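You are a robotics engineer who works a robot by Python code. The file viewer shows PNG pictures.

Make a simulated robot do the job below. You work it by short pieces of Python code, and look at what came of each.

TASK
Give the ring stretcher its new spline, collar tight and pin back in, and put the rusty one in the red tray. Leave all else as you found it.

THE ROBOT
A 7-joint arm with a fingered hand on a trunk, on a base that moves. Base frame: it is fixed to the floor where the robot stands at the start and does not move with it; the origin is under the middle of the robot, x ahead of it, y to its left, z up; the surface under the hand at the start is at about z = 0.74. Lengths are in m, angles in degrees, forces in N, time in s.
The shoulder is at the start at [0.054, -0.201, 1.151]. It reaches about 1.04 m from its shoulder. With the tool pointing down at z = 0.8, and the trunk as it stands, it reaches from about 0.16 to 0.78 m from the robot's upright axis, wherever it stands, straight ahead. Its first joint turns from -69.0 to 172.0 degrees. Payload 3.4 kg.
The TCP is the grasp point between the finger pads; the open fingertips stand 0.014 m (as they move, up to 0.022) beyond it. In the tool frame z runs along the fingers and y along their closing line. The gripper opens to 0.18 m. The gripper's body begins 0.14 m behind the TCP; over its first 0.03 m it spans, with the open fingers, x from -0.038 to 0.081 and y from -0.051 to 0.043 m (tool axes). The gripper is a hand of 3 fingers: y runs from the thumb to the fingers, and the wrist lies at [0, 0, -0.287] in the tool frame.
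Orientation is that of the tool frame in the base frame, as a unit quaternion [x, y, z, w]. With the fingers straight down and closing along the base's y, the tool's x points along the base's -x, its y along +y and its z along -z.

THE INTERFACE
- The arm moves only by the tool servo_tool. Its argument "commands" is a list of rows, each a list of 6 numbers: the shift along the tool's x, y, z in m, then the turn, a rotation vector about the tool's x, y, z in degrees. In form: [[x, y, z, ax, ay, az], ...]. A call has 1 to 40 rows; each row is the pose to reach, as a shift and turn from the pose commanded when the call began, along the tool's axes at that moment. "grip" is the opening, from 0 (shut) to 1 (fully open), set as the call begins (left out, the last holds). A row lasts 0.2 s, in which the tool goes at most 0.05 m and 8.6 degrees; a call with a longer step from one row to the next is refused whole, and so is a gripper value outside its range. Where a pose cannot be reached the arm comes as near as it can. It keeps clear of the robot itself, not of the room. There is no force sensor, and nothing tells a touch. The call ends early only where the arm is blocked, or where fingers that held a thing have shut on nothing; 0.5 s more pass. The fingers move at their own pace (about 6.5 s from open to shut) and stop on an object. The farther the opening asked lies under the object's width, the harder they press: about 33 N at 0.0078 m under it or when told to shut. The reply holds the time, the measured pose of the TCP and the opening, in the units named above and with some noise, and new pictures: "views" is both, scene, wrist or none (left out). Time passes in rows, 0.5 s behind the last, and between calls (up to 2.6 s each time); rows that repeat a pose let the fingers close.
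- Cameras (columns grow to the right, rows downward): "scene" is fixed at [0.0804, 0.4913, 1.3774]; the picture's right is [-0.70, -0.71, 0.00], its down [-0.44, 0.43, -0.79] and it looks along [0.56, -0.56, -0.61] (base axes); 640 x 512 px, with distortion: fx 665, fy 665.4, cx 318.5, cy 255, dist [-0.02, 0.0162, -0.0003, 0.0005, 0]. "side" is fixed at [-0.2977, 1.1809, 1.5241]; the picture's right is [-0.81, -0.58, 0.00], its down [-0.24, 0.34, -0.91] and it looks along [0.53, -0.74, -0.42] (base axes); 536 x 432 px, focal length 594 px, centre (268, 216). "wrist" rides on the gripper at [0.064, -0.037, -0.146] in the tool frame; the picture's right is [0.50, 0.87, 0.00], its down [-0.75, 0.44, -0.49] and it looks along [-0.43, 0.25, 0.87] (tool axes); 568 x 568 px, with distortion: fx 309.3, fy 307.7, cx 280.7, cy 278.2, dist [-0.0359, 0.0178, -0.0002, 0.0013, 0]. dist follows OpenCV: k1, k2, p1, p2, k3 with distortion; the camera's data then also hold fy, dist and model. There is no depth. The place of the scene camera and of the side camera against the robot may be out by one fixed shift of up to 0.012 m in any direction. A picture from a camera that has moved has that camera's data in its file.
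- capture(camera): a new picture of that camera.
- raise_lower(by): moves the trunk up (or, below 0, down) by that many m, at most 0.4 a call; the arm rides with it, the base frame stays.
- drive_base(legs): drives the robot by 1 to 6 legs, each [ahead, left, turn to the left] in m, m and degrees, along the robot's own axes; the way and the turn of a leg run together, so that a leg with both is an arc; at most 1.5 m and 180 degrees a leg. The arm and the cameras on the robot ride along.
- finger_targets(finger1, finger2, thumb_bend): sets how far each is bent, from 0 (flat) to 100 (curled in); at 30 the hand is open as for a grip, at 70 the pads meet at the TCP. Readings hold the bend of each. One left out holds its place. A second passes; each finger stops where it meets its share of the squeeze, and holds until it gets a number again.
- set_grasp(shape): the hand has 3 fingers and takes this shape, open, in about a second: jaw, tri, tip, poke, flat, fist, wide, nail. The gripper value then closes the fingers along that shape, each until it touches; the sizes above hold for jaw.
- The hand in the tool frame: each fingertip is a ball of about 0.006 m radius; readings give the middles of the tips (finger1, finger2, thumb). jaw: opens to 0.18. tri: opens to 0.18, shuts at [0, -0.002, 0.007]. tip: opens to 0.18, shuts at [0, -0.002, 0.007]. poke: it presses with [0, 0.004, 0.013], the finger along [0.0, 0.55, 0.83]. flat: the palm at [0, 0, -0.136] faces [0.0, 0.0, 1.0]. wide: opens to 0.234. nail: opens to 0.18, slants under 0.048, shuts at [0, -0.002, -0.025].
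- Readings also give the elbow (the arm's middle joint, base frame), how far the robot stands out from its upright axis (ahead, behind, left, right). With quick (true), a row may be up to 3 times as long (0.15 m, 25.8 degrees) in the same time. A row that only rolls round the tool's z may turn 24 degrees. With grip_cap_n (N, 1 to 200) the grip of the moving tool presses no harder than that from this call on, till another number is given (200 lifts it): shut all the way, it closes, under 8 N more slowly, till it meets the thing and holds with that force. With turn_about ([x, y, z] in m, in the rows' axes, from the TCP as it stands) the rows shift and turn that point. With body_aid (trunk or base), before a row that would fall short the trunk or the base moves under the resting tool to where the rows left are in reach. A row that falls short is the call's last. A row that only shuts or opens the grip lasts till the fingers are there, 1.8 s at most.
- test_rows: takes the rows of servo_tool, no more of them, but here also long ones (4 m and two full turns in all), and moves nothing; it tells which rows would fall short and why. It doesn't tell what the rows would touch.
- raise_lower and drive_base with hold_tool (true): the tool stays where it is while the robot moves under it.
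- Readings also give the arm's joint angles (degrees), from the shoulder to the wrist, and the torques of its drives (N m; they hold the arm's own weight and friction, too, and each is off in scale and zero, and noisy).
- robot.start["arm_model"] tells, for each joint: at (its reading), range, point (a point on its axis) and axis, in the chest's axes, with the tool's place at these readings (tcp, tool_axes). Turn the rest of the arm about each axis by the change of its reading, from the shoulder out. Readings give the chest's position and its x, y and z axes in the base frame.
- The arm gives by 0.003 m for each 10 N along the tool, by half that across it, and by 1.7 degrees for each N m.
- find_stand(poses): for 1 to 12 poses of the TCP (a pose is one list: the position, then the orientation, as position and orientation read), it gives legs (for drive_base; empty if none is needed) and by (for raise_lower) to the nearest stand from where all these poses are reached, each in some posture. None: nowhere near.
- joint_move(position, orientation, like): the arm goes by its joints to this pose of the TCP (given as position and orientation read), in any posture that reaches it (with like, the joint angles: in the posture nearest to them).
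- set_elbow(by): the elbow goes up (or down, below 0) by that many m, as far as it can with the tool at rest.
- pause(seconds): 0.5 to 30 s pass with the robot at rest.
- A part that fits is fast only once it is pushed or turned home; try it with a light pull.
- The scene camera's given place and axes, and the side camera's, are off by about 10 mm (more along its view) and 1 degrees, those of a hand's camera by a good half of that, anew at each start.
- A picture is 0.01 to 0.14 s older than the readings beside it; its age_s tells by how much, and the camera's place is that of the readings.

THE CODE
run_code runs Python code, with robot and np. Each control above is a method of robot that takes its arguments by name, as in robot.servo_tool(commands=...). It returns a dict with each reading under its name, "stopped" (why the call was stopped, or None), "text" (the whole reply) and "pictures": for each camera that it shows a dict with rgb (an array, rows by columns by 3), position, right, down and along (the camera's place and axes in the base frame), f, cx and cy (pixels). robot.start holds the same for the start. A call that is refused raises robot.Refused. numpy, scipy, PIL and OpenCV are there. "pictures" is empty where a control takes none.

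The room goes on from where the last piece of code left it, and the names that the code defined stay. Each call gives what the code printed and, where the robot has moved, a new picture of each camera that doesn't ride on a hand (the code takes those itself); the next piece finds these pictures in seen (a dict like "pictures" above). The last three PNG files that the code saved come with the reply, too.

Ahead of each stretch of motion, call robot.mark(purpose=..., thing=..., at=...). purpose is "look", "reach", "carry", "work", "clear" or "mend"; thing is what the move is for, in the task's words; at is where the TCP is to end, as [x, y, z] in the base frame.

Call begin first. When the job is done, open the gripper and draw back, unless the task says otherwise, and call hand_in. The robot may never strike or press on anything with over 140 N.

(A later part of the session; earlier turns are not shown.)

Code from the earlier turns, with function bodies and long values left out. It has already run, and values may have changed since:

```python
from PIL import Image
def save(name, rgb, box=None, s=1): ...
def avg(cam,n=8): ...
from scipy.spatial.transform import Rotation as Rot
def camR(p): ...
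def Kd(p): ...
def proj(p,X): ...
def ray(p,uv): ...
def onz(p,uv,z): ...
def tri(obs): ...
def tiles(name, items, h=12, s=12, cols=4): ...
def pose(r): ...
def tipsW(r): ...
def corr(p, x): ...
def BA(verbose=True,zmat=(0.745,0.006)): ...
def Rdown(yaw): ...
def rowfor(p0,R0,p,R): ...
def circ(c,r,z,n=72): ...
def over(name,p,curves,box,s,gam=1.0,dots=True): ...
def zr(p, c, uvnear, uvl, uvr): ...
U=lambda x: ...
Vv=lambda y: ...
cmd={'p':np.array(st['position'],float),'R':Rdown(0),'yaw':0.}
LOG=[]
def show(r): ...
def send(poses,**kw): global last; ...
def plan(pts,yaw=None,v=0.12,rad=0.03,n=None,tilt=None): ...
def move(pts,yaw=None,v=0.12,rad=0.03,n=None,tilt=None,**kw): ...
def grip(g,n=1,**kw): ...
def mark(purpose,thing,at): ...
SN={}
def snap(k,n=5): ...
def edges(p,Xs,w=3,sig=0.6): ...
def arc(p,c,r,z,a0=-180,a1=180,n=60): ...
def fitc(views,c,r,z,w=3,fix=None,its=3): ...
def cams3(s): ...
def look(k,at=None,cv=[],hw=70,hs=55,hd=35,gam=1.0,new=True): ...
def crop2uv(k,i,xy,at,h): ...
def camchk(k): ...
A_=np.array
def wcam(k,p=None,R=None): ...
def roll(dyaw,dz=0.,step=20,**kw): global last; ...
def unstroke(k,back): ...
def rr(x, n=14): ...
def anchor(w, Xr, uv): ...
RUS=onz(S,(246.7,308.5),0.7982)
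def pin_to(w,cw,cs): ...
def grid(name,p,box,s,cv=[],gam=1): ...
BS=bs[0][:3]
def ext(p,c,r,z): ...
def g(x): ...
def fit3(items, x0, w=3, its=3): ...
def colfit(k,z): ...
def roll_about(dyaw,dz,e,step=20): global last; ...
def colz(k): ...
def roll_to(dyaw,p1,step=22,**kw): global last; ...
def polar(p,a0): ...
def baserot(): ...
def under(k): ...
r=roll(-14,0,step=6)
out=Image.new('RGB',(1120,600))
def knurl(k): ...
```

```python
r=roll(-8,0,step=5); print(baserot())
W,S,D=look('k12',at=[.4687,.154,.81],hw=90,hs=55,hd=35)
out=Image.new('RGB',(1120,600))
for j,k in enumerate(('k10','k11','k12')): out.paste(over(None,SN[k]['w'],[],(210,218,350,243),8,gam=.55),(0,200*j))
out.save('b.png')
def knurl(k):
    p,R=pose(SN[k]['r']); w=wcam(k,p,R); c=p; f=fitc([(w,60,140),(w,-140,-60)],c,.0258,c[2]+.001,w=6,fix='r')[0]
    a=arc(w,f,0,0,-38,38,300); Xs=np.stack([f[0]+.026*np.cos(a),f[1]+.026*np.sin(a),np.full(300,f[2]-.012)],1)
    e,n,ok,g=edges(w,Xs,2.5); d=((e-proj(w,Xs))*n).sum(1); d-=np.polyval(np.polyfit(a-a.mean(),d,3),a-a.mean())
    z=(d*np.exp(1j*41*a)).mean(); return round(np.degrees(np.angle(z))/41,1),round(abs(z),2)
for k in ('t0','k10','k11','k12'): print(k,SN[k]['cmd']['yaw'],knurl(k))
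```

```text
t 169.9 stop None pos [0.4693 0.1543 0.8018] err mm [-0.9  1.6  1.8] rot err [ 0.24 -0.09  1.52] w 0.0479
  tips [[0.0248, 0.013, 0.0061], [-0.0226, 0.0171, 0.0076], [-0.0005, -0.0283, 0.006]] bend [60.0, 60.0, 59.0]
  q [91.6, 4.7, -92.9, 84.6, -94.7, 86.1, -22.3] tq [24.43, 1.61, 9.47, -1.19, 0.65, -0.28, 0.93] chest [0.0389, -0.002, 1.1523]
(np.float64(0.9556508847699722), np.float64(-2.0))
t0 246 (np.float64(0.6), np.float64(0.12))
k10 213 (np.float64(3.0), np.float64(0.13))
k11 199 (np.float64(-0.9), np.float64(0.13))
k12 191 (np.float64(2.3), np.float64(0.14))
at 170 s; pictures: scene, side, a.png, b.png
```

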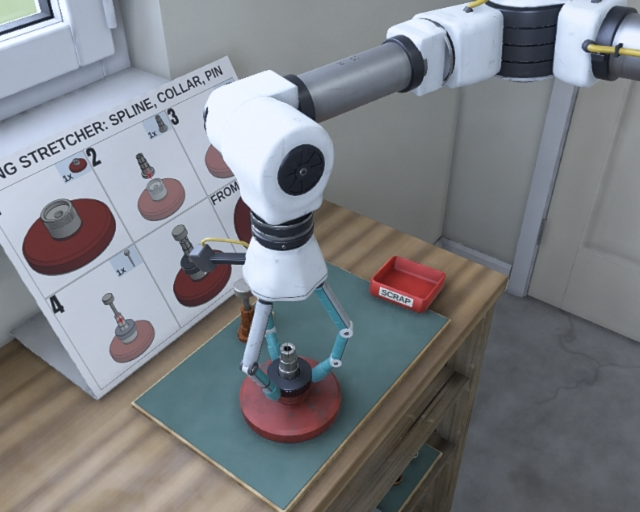

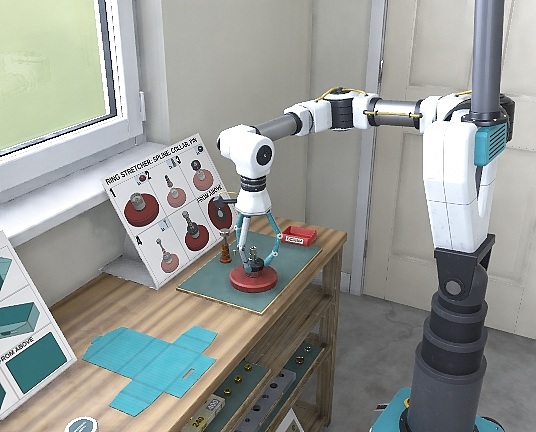

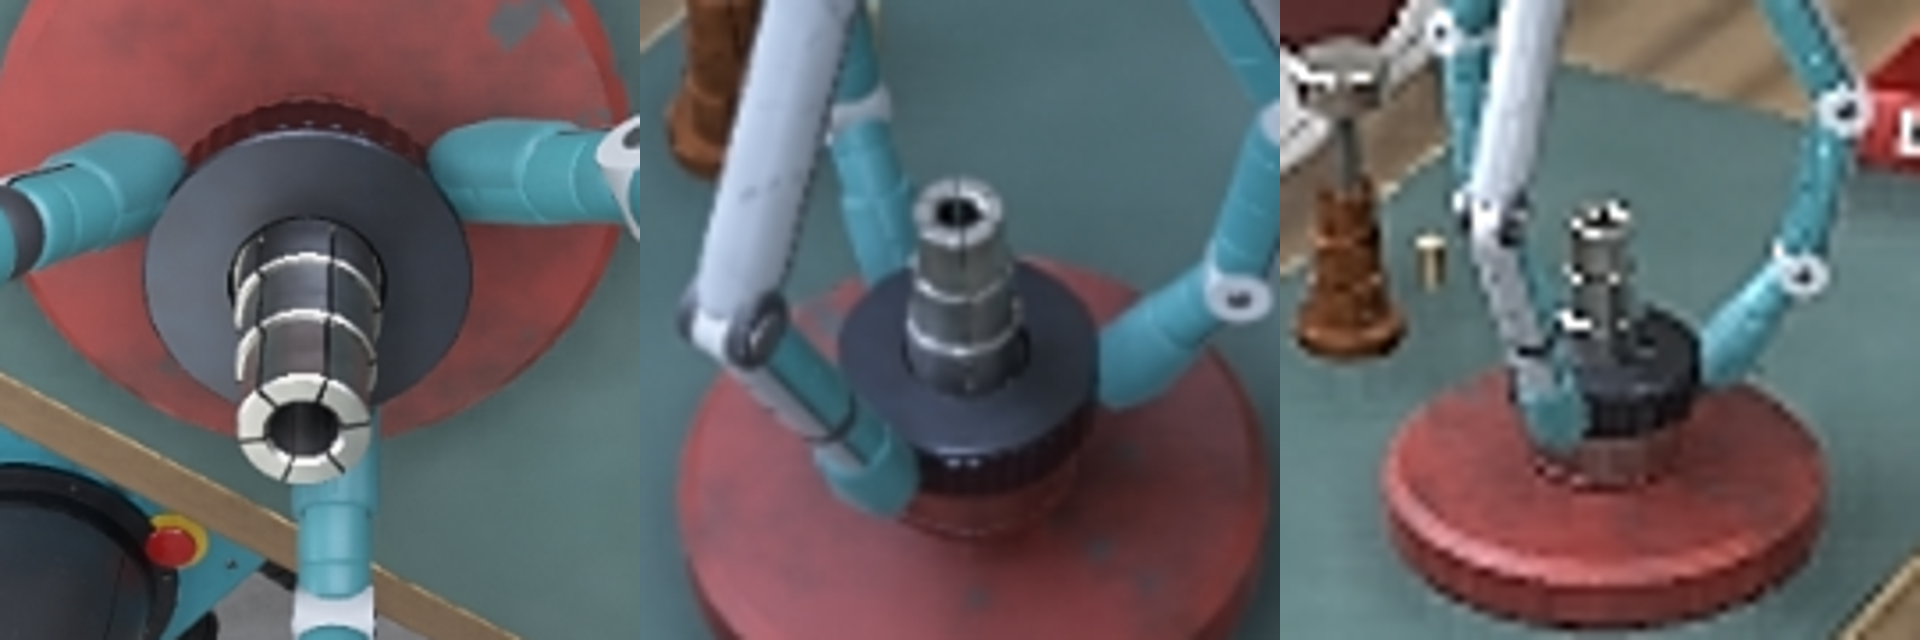

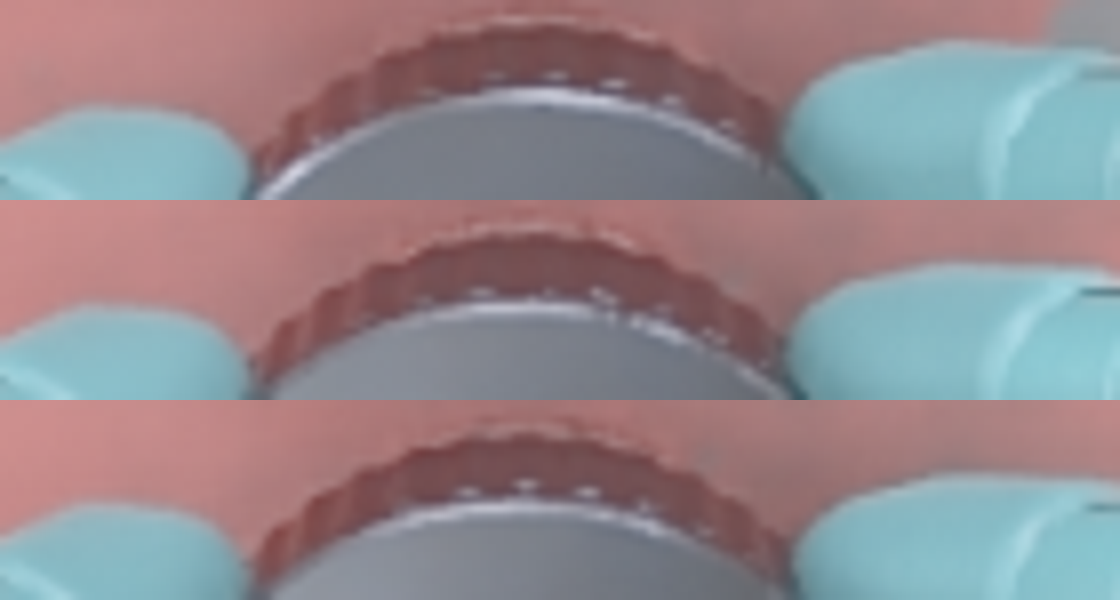

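```python
mark('clear','collar',[0.4687,0.154,0.88])
r=grip(0.335)
mark('reach','pin',[0.589,0.117,0.84])
r=move([[0.4702,0.1527,0.886],[0.5905,0.1168,0.884],[0.5905,0.1168,0.860]],yaw=170,n=12,rad=0.025)
W,S,D=look('f0',at=[.589,.117,.82],hw=70,hs=50,hd=35); camchk('f0')
w=wcam('f0')
print('head',fitc([(w,-180,180)],RUS+[.001,-.001,0],.0132,.837,w=6,fix='z'),'flange',fitc([(w,-120,120)],RUS+[.001,-.001,0],.0158,.753,w=5,fix='z'))
print(under('f0'),under('h1'),baserot())
over('b.png',S,[],(230,320,350,450),8)
```

```text
t 171.3 stop None pos [0.4696 0.1546 0.8019] err mm [-0.6  1.9  1.9] rot err [ 0.35 -0.08 -0.09] w 0.0606
  tips [[0.0307, 0.0172, 0.0069], [-0.0315, 0.0182, 0.007], [0.0, -0.0362, 0.0071]] bend [57.0, 56.0, 57.0]
  q [91.6, 4.7, -92.9, 84.6, -94.8, 86.0, -20.7] tq [24.55, 0.85, 9.08, 0.78, 0.64, -0.11, 0.06] chest [0.0389, -0.0022, 1.1523]
t 174.2 stop None pos [0.5879 0.1182 0.8628] err mm [-2.6  1.4  2.8] rot err [-0.1   0.12  0.13] w 0.0606
  tips [[0.0307, 0.0172, 0.0069], [-0.0315, 0.0182, 0.007], [0.0, -0.0362, 0.0071]] bend [57.0, 56.0, 57.0]
  q [96.2, 5.4, -89.3, 66.0, -90.8, 90.7, -19.6] tq [26.95, 0.83, 8.09, -0.26, 0.57, -0.23, -0.05] chest [0.0393, -0.0024, 1.1523]
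f0 [  0.7  -6.2 161.6] [  2.9  -9.3 163. ]
head (array([0.5909, 0.1172, 0.837 , 0.0131]), 0.18, 60) flange (array([0.5921, 0.1168, 0.753 , 0.0162]), 0.11, 60)
789.15 790.12 (np.float64(0.9759221002457614), np.float64(-1.0))
at 174 s; pictures: scene, side, a.png, b.png
```

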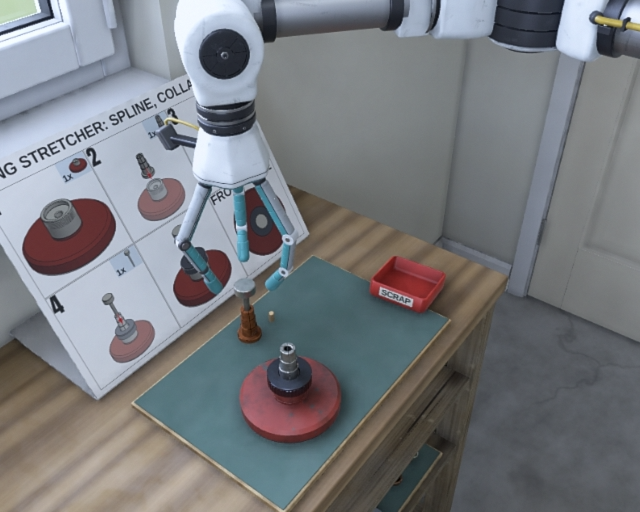

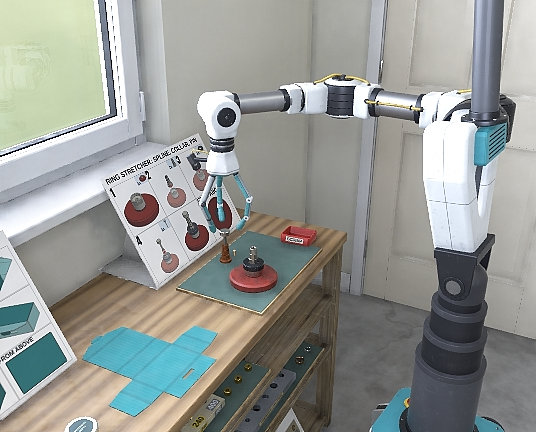

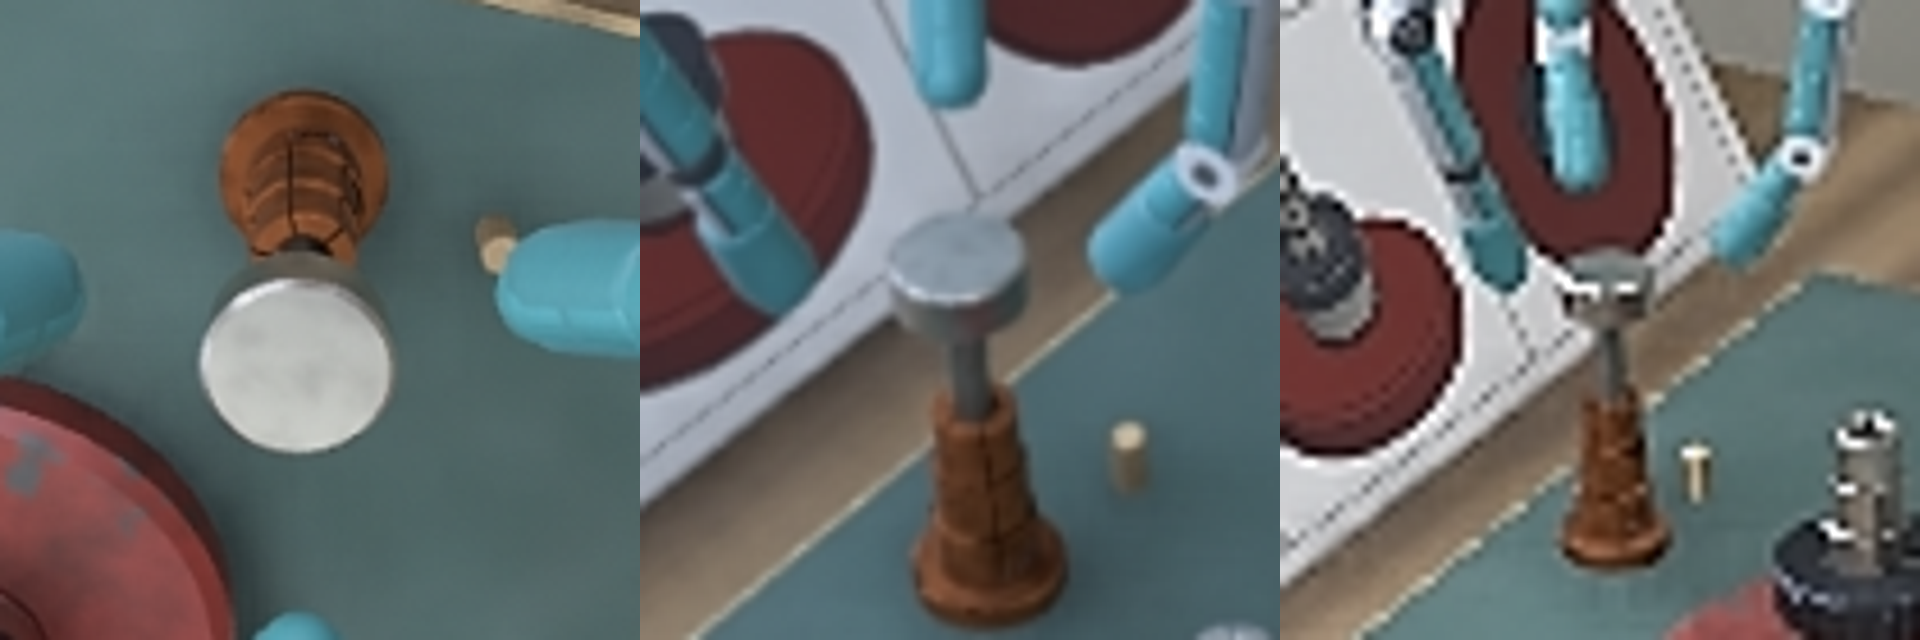

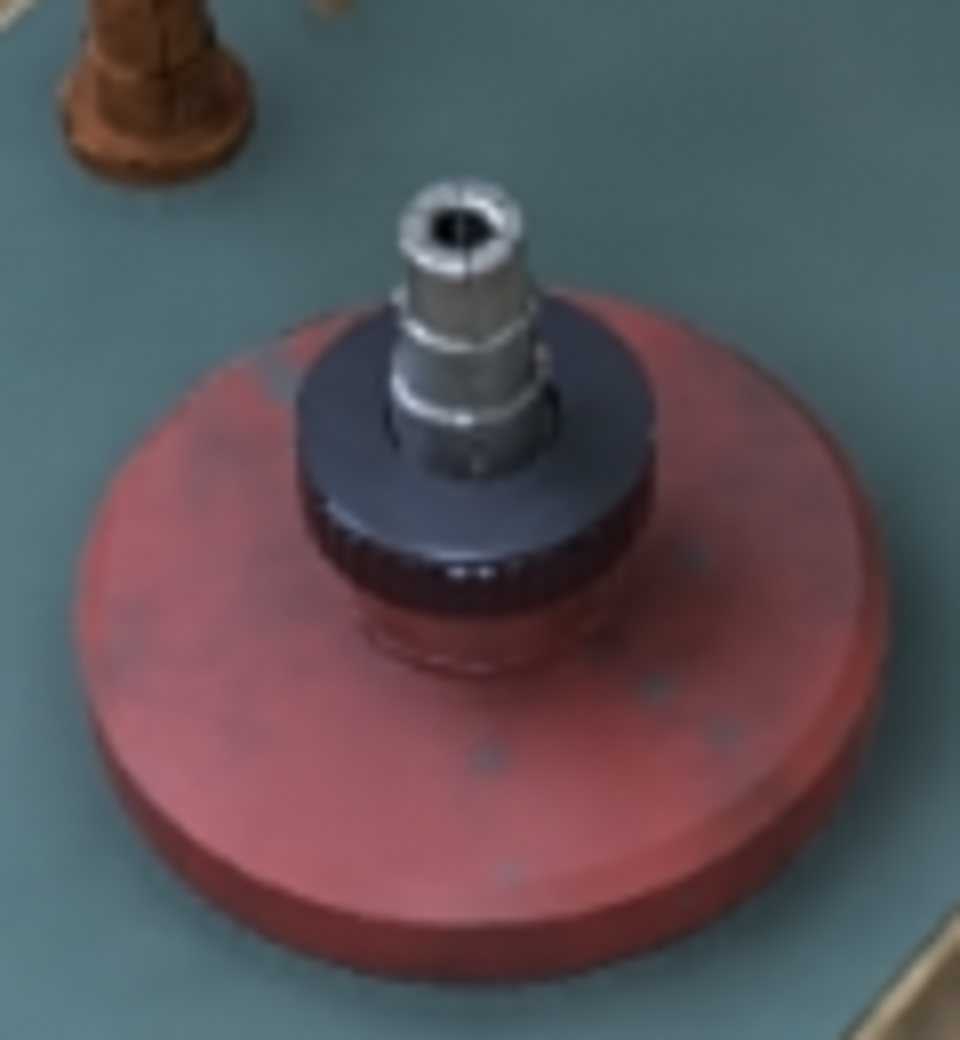

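```python
r=move([[0.5926,0.1183,0.852],[0.5926,0.1183,0.8380]],n=5,grip=0.2)
W,S,D=look('f1',at=[.589,.117,.82],hw=70,hs=50,hd=35)
f=fitc([(wcam('f1'),-180,180)],[.5909,.1172],.0132,.8365,w=5,fix='z'); print(f,f[0][:2]-cmd['p'][:2])
if np.linalg.norm(f[0][:2]-cmd['p'][:2]-[-.0014,-.0012])<0.0017:
    r=grip(0.0,grip_cap_n=12)
    W,S,D=look('f2',at=[.589,.117,.82],hw=70,hs=50,hd=35); Image.open('a.png').save('c.png')
    if 0.021<r['grip_width']<0.026:
        mark('carry','pin',[0.4687,0.154,0.865])
        r=move([[0.5926,0.1183,0.908]],n=8)
        W,S,D=look('f3',at=cmd['p']-[0,0,0.07],hw=65,hs=55,hd=42)
        tiles('b.png',[(p,proj(p,RUS+[0,0,.012])[0],'') for p in (W,S,D)],h=16,s=14,cols=3)
```

```text
t 175.8 stop None pos [0.5927 0.1223 0.8436] err mm [0.1 4.  5.6] rot err [ 0.68 -0.17  0.13] w 0.0401
  tips [[0.021, 0.0124, 0.0081], [-0.0221, 0.0129, 0.0081], [-0.0006, -0.031, 0.008]] bend [62.0, 62.0, 60.0]
  q [94.6, 5.2, -89.7, 65.2, -91.7, 88.7, -20.2] tq [20.29, 3.28, 3.11, -0.41, -0.69, 1.32, -0.06] chest [0.0368, -0.0018, 1.1525]
(array([0.5901, 0.1183, 0.8365, 0.0134]), 0.76, 45) [-0.0025  0.    ]
t 177.8 stop None pos [0.5925 0.1231 0.8443] err mm [-0.1  4.8  6.3] rot err [ 0.68 -0.17  0.13] w 0.0222
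  tips [[0.0036, 0.0021, 0.0068], [-0.0036, 0.0013, 0.0074], [-0.0009, -0.0263, 0.0062]] bend [71.0, 71.0, 60.0]
  q [94.6, 5.3, -89.7, 65.3, -91.7, 88.7, -20.2] tq [21.26, 1.77, 3.4, -1.36, -0.51, 1.25, -0.08] chest [0.0368, -0.0019, 1.1525]
t 179.9 stop None pos [0.5926 0.1189 0.907 ] err mm [ 0.   0.6 -1. ] rot err [-0.1   0.12  0.36] w 0.0214
  tips [[0.0036, 0.0021, 0.0068], [-0.0036, 0.0013, 0.0074], [0.0005, -0.0263, 0.0056]] bend [71.0, 71.0, 60.0]
  q [99.6, 4.8, -87.4, 64.6, -88.7, 94.1, -20.3] tq [28.26, 0.97, 9.03, -0.61, 0.75, -0.11, -0.01] chest [0.0392, -0.0014, 1.1524]
at 180 s; pictures: scene, side, c.png, a.png, b.png
```

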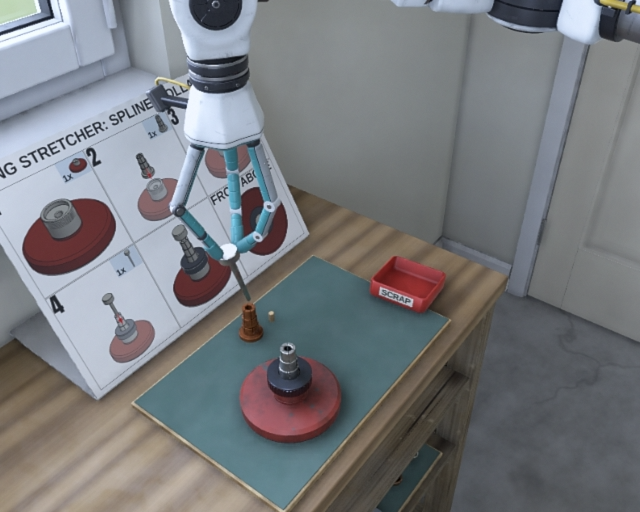

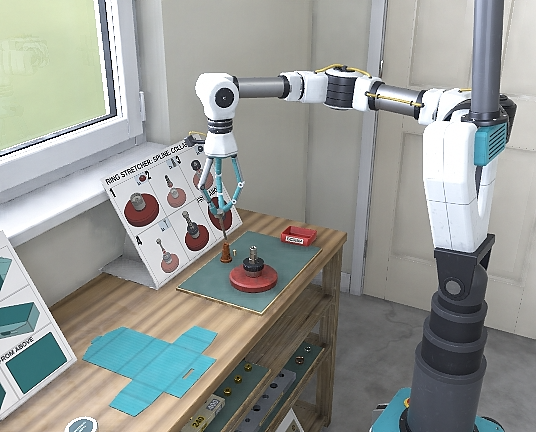

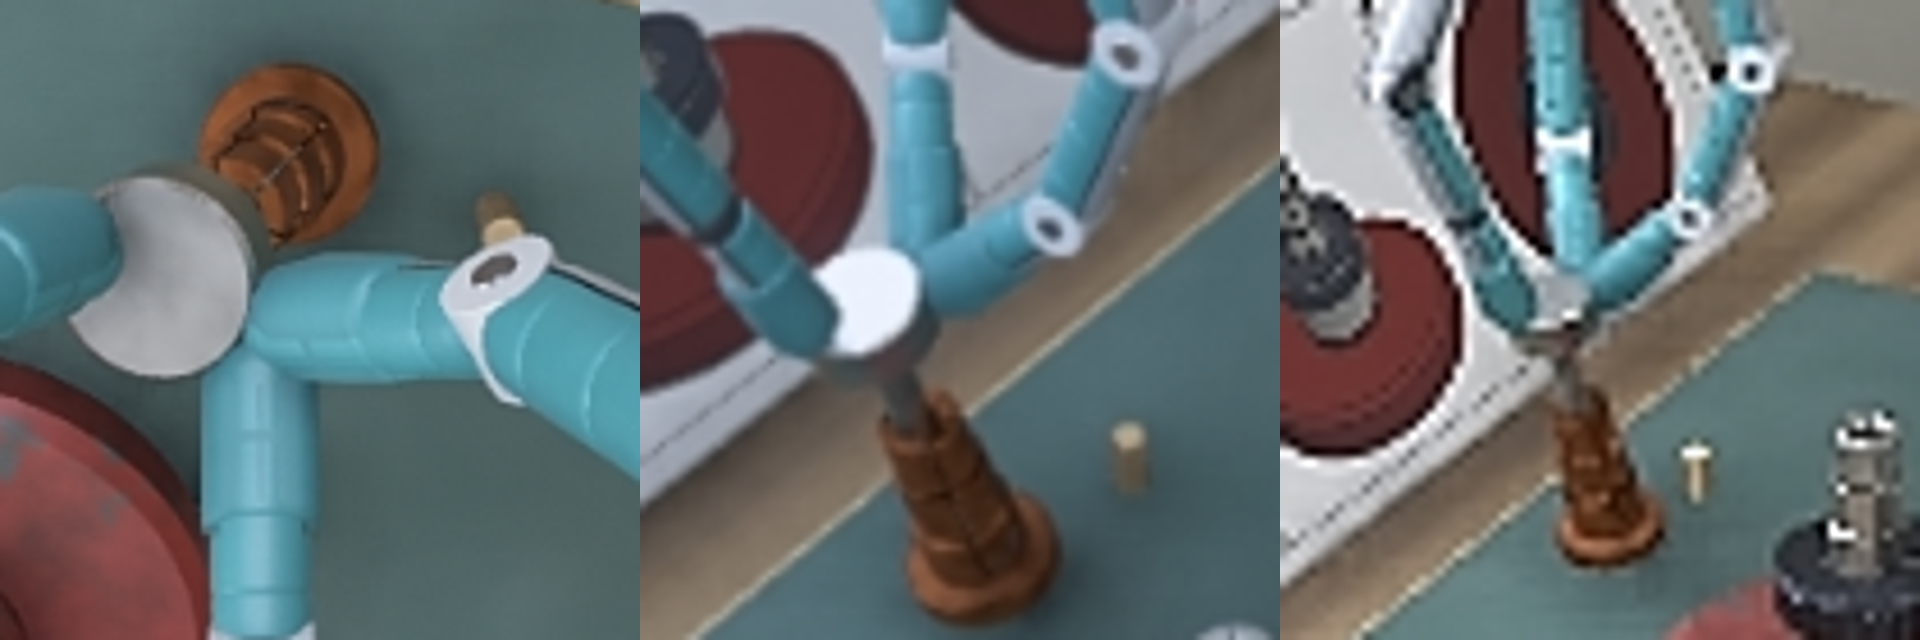

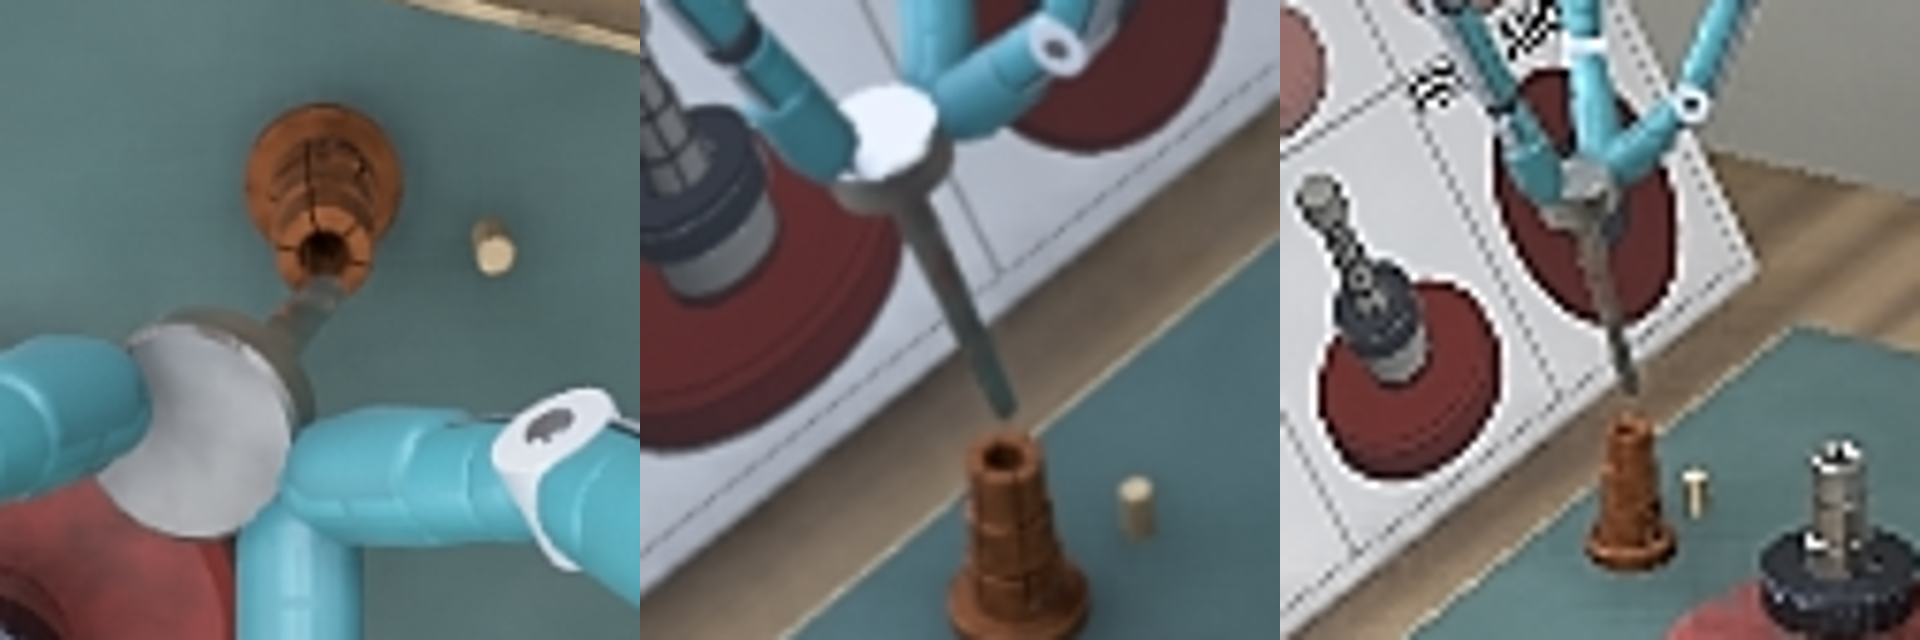

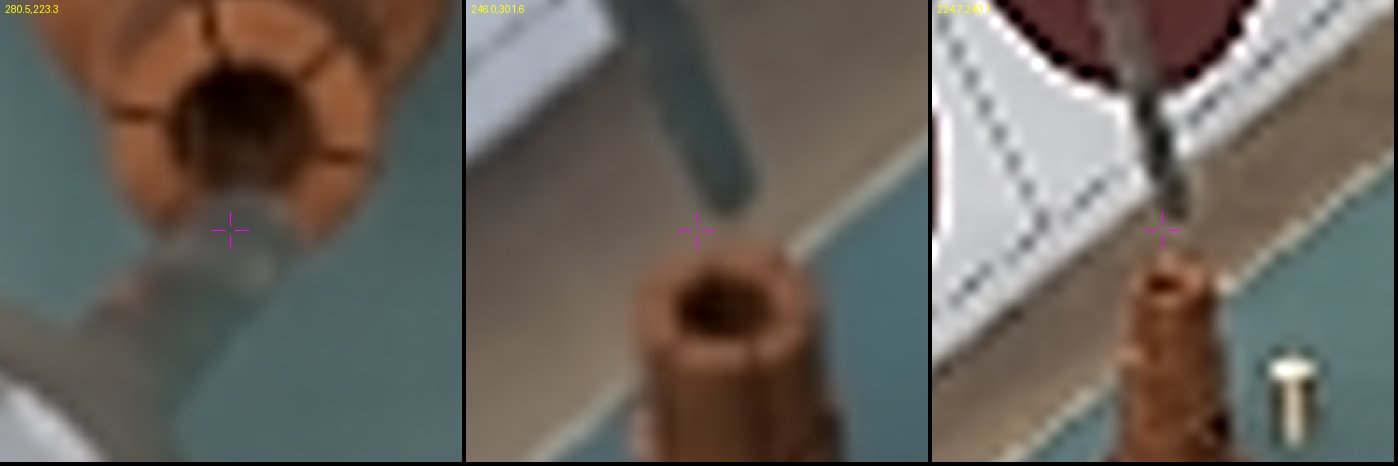

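```python
out=Image.new('RGB',(1920,1280))
for j,k in enumerate(('f1','f2','f3')):
    w,s_,_=cams3(SN[k]); out.paste(over(None,w,[],(195,185,335,325),640/140,gam=.8),(640*j,0))
    u,v=proj(s_,SN[k]['cmd']['p']-[0,0,.025])[0].astype(int); out.paste(over(None,s_,[],(u-45,v-45,u+45,v+45),640/90,gam=.8),(640*j,640))
out.save('a.png')
grid('b.png',SN['f3']['w'],(215,200,315,300),10,gam=.8); grid('c.png',SN['f3']['sc'],(200,230,270,320),11,gam=.8)
for c,r_ in LOG[-3:]: print(r_['text'][:260],'\n')
```

```text
t: 175.8
position: [0.5927, 0.1223, 0.8436]
orientation: [0.996, -0.086, 0.001, -0.006]
grip_width: 0.0401
shape: jaw
bend: [62.0, 62.0, 60.0]
fingertips: [[0.021, 0.0124, 0.0081], [-0.0221, 0.0129, 0.0081], [-0.0006, -0.031, 0.008]]
joint angles: [94.6, 5.2,  

t: 177.8
position: [0.5925, 0.1231, 0.8443]
orientation: [0.996, -0.086, 0.001, -0.006]
grip_width: 0.0222
shape: jaw
bend: [71.0, 71.0, 60.0]
fingertips: [[0.0036, 0.0021, 0.0068], [-0.0036, 0.0013, 0.0074], [-0.0009, -0.0263, 0.0062]]
joint angles: [94.6, 5. 

t: 179.9
position: [0.5926, 0.1189, 0.907]
orientation: [0.996, -0.084, -0.001, 0.001]
grip_width: 0.0214
shape: jaw
bend: [71.0, 71.0, 60.0]
fingertips: [[0.0036, 0.0021, 0.0068], [-0.0036, 0.0013, 0.0074], [0.0005, -0.0263, 0.0056]]
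joint angles: [99.6, 4.8,
at 180 s; pictures: a.png, b.png, c.png
```

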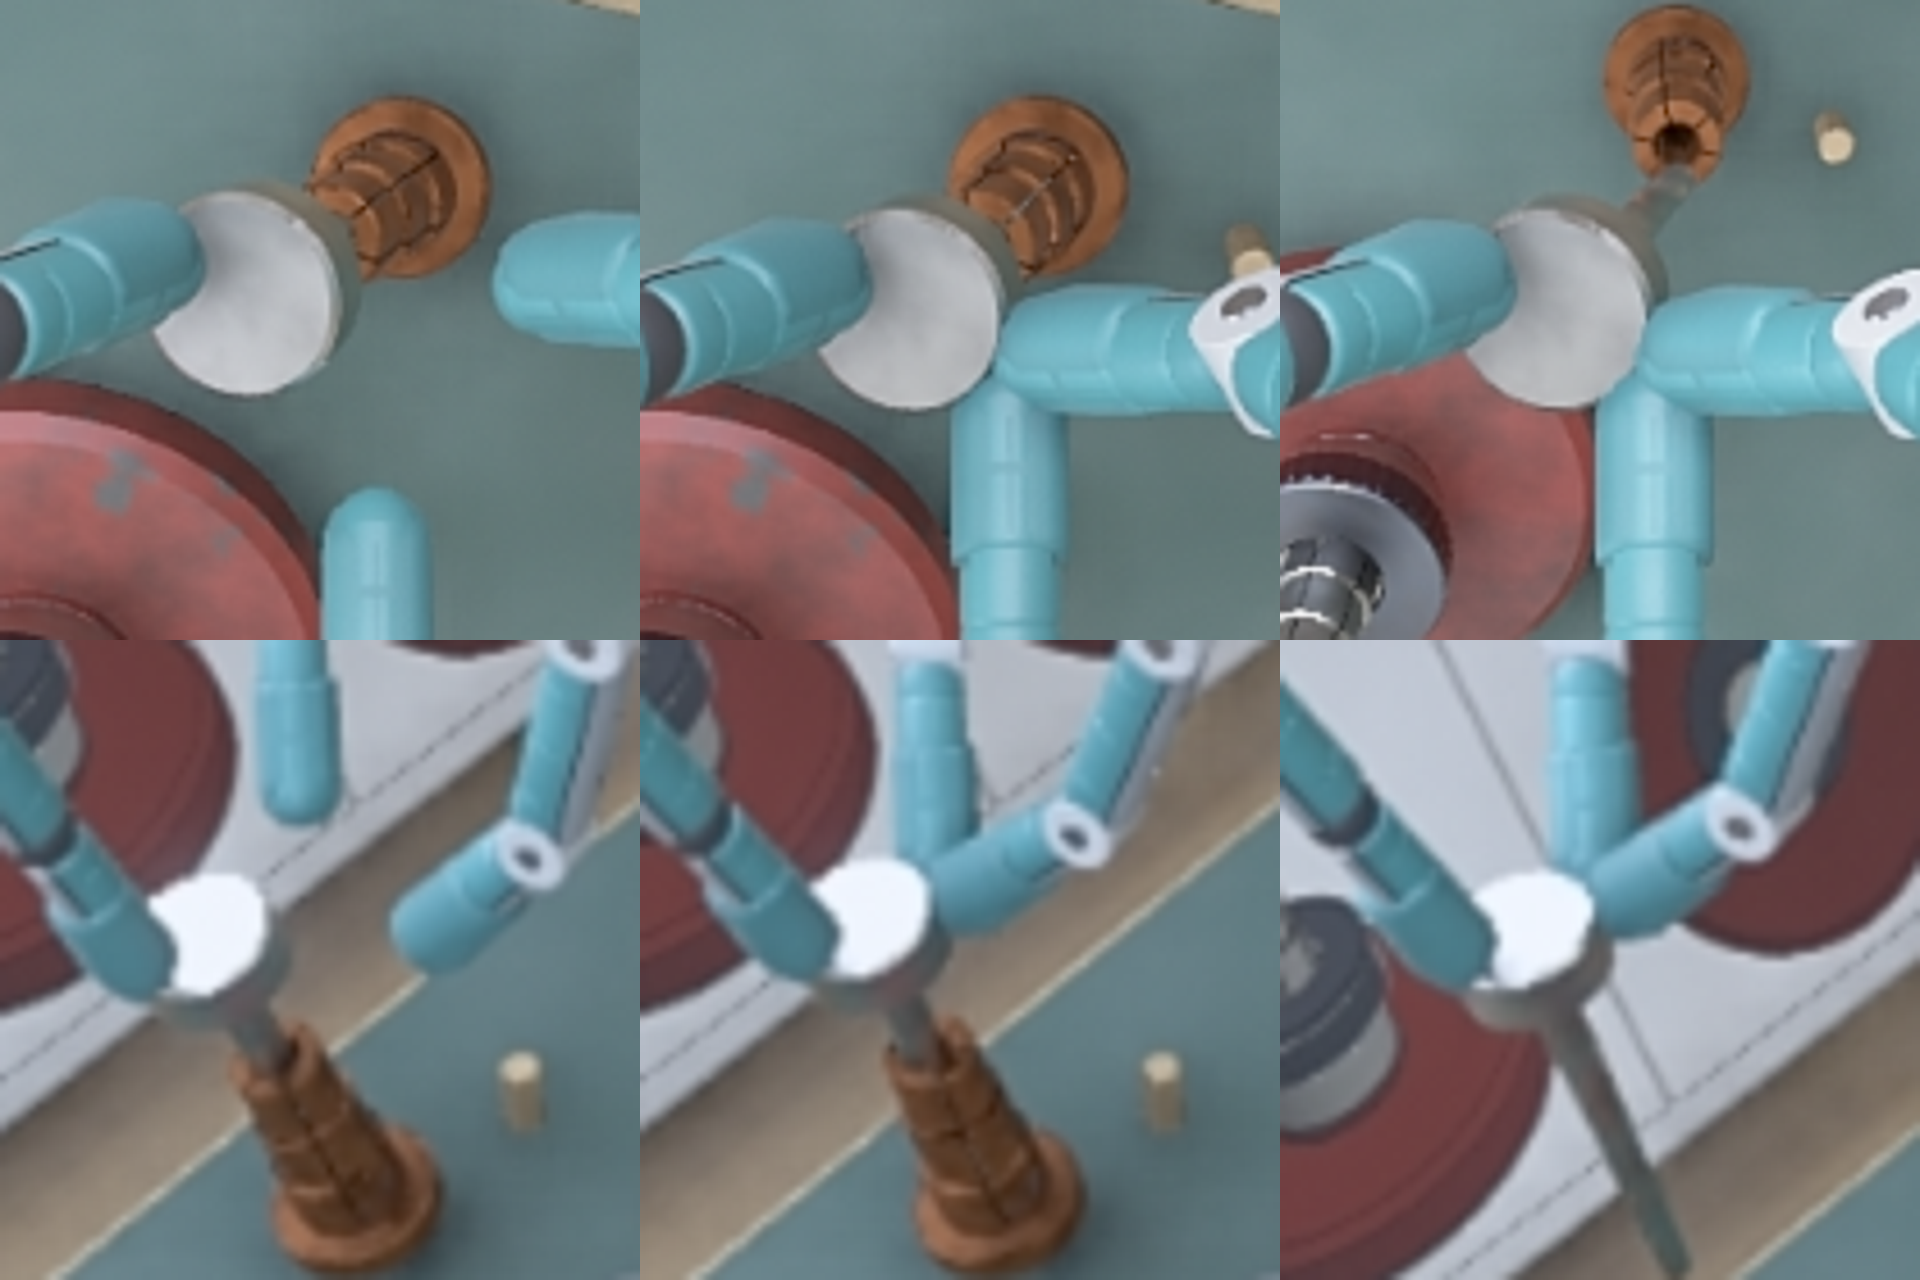

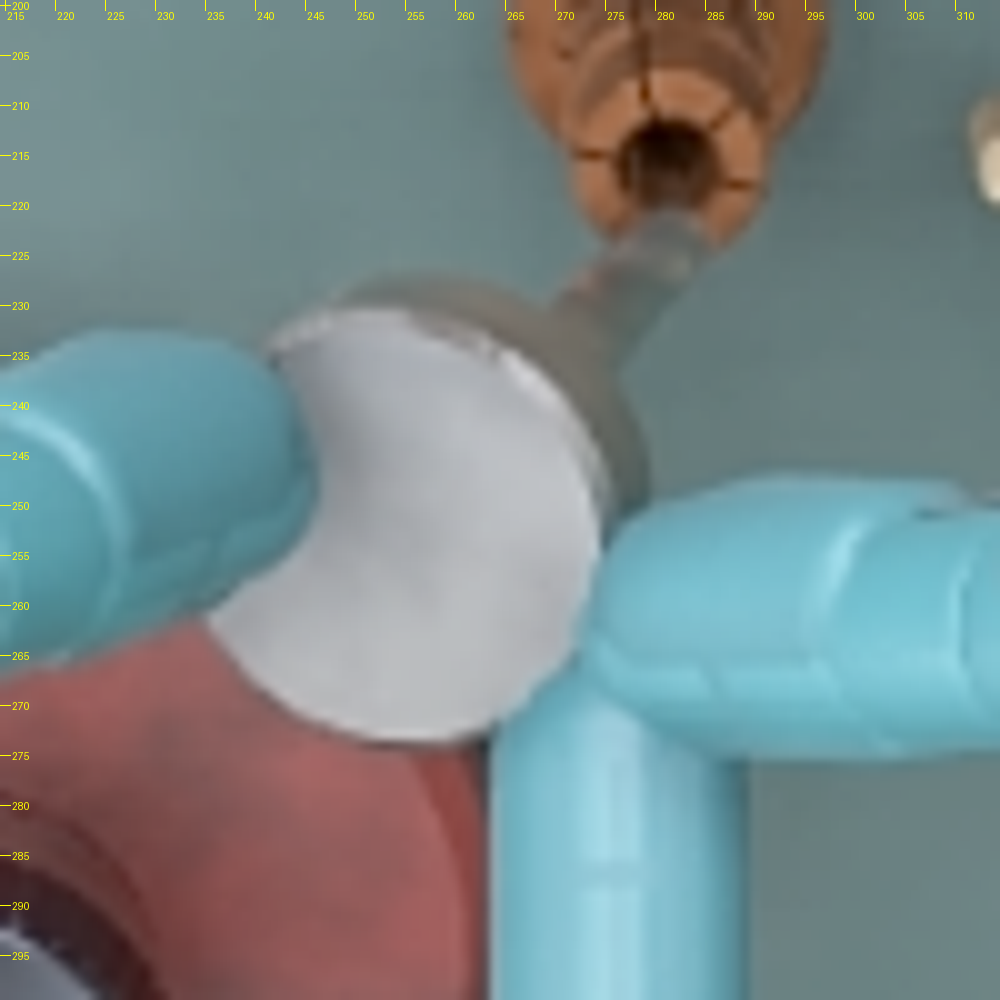

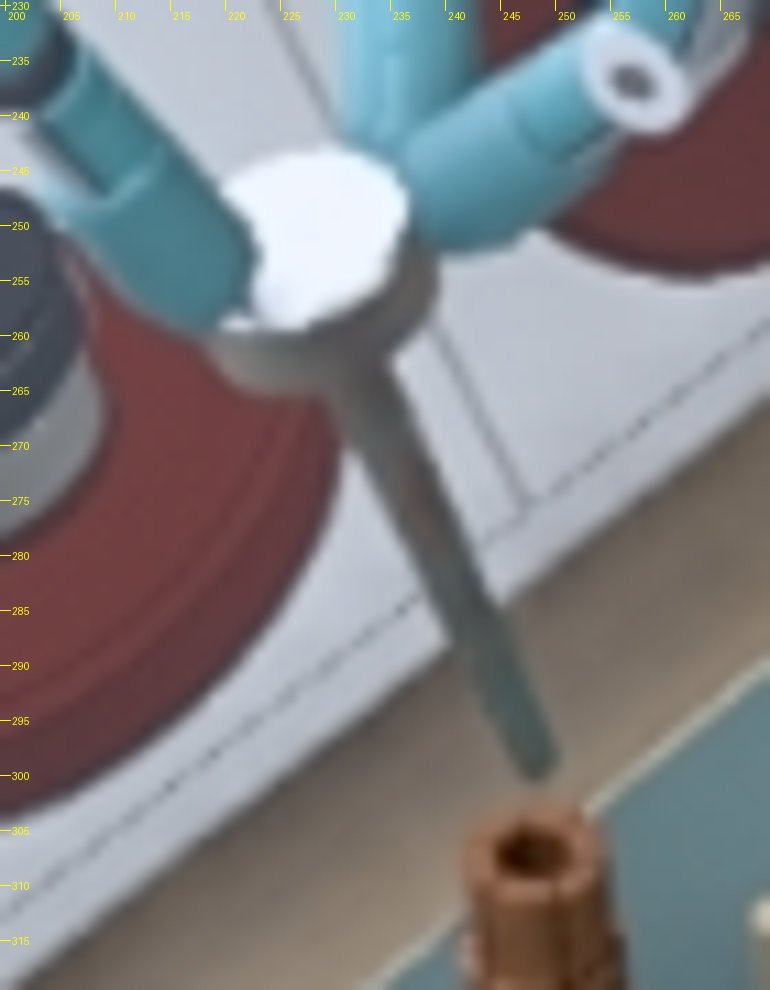

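```python
W,S,D=cams3(SN['f3'])
RUS=onz(S,(247.9,307.1),0.7982); w=anchor(wcam('f3'),RUS,(281.3,216.0)); print(RUS,(w['position']-wcam('f3')['position'])*1000)
tip,e=tri([(w,A_([282.3,222.5])),(S,A_([248.2,298.8]))]); hd,e2=tri([(w,A_([253.3,252.])),(S,A_([226.3,251.5]))])
print(tip,e,hd,e2,np.linalg.norm(hd-tip))
ax_=(hd-tip)/np.linalg.norm(hd-tip); rv=np.cross(ax_,[0,0,1]); rv*=np.arcsin(np.linalg.norm(rv))/np.linalg.norm(rv); print(np.degrees(rv))
tgt_tip=np.r_[RUS[:2],tip[2]]
ps=[]
for i in range(1,7):
    t=i/6; u=t*t*(3-2*t); Q=Rot.from_rotvec(rv*u); ps.append((tip+(tgt_tip-tip)*u+Q.apply(cmd['p']-tip),Q*cmd['R']))
print(ps[-1][0])
dl=np.r_[BS[:2]-RUS[:2],0.05]
print(robot.test_rows(commands=[rowfor(cmd['p'],cmd['R'],p,R) for p,R in ps+[(ps[-1][0]+dl,ps[-1][1]),(ps[-1][0]+dl-[0,0,.09],ps[-1][1])]])['text'])
```

```text
[0.58941273 0.11447971 0.7982    ] [-1.35850291  0.37641569  0.37283659]
[0.58865798 0.11335299 0.812425  ] [array([0., 0.]), array([-0.,  0.])] [0.59425715 0.13412377 0.89821141] [array([-0.2, -0.2]), array([ 0.2, -0.1])] 0.0884425551603865
[13.59228642 -3.66406562  0.        ]
[0.58725868 0.09681263 0.90654103]
every row is in reach
fingertips at the last pose, as now bent (base frame): [[0.471, 0.136, 0.861], [0.463, 0.137, 0.86], [0.471, 0.163, 0.868]]
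at 180 s; pictures: scene, side
```

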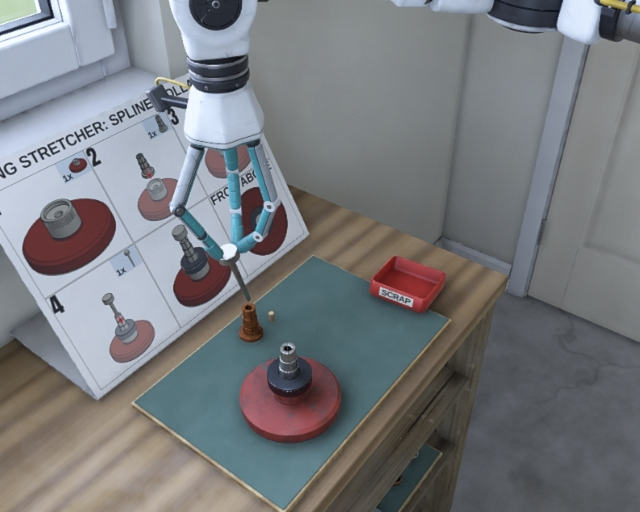

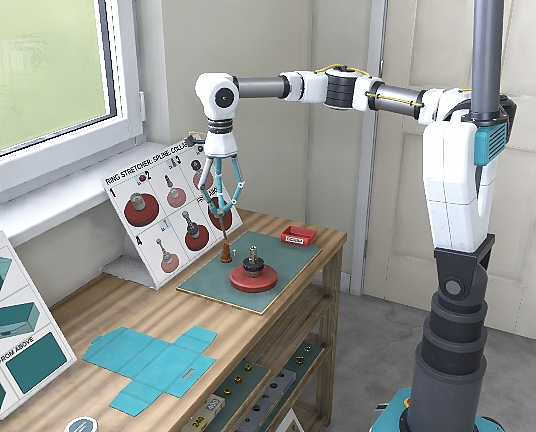

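```python
mark('mend','pin',ps[-1][0])
r=send(ps); show(r)
W,S,D=look('f4',at=[RUS[0],RUS[1],.85],hw=65,hs=55,hd=42)
out=Image.new('RGB',(1600,800))
for j,k in enumerate(('f3','f4')): out.paste(over(None,SN[k]['w'],[],(215,200,315,300),8,gam=.8),(800*j,0))
out.save('b.png'); grid('c.png',SN['f4']['sc'],(210,225,280,320),10,gam=.8)
```

```text
t 181.4 stop None pos [0.5855 0.098  0.9074] err mm [-1.8  1.2  0.9] rot err [0.06 0.27 0.09] w 0.0214
  tips [[0.0036, 0.0021, 0.0068], [-0.0036, 0.0013, 0.0074], [0.0005, -0.0263, 0.0056]] bend [71.0, 71.0, 60.0]
  q [95.0, 18.6, -82.6, 80.8, -89.3, 83.1, -18.2] tq [26.47, 1.19, 9.78, 0.5, 0.75, -0.48, -0.02] chest [0.0396, -0.0026, 1.152]
at 181 s; pictures: scene, side, a.png, b.png, c.png
```

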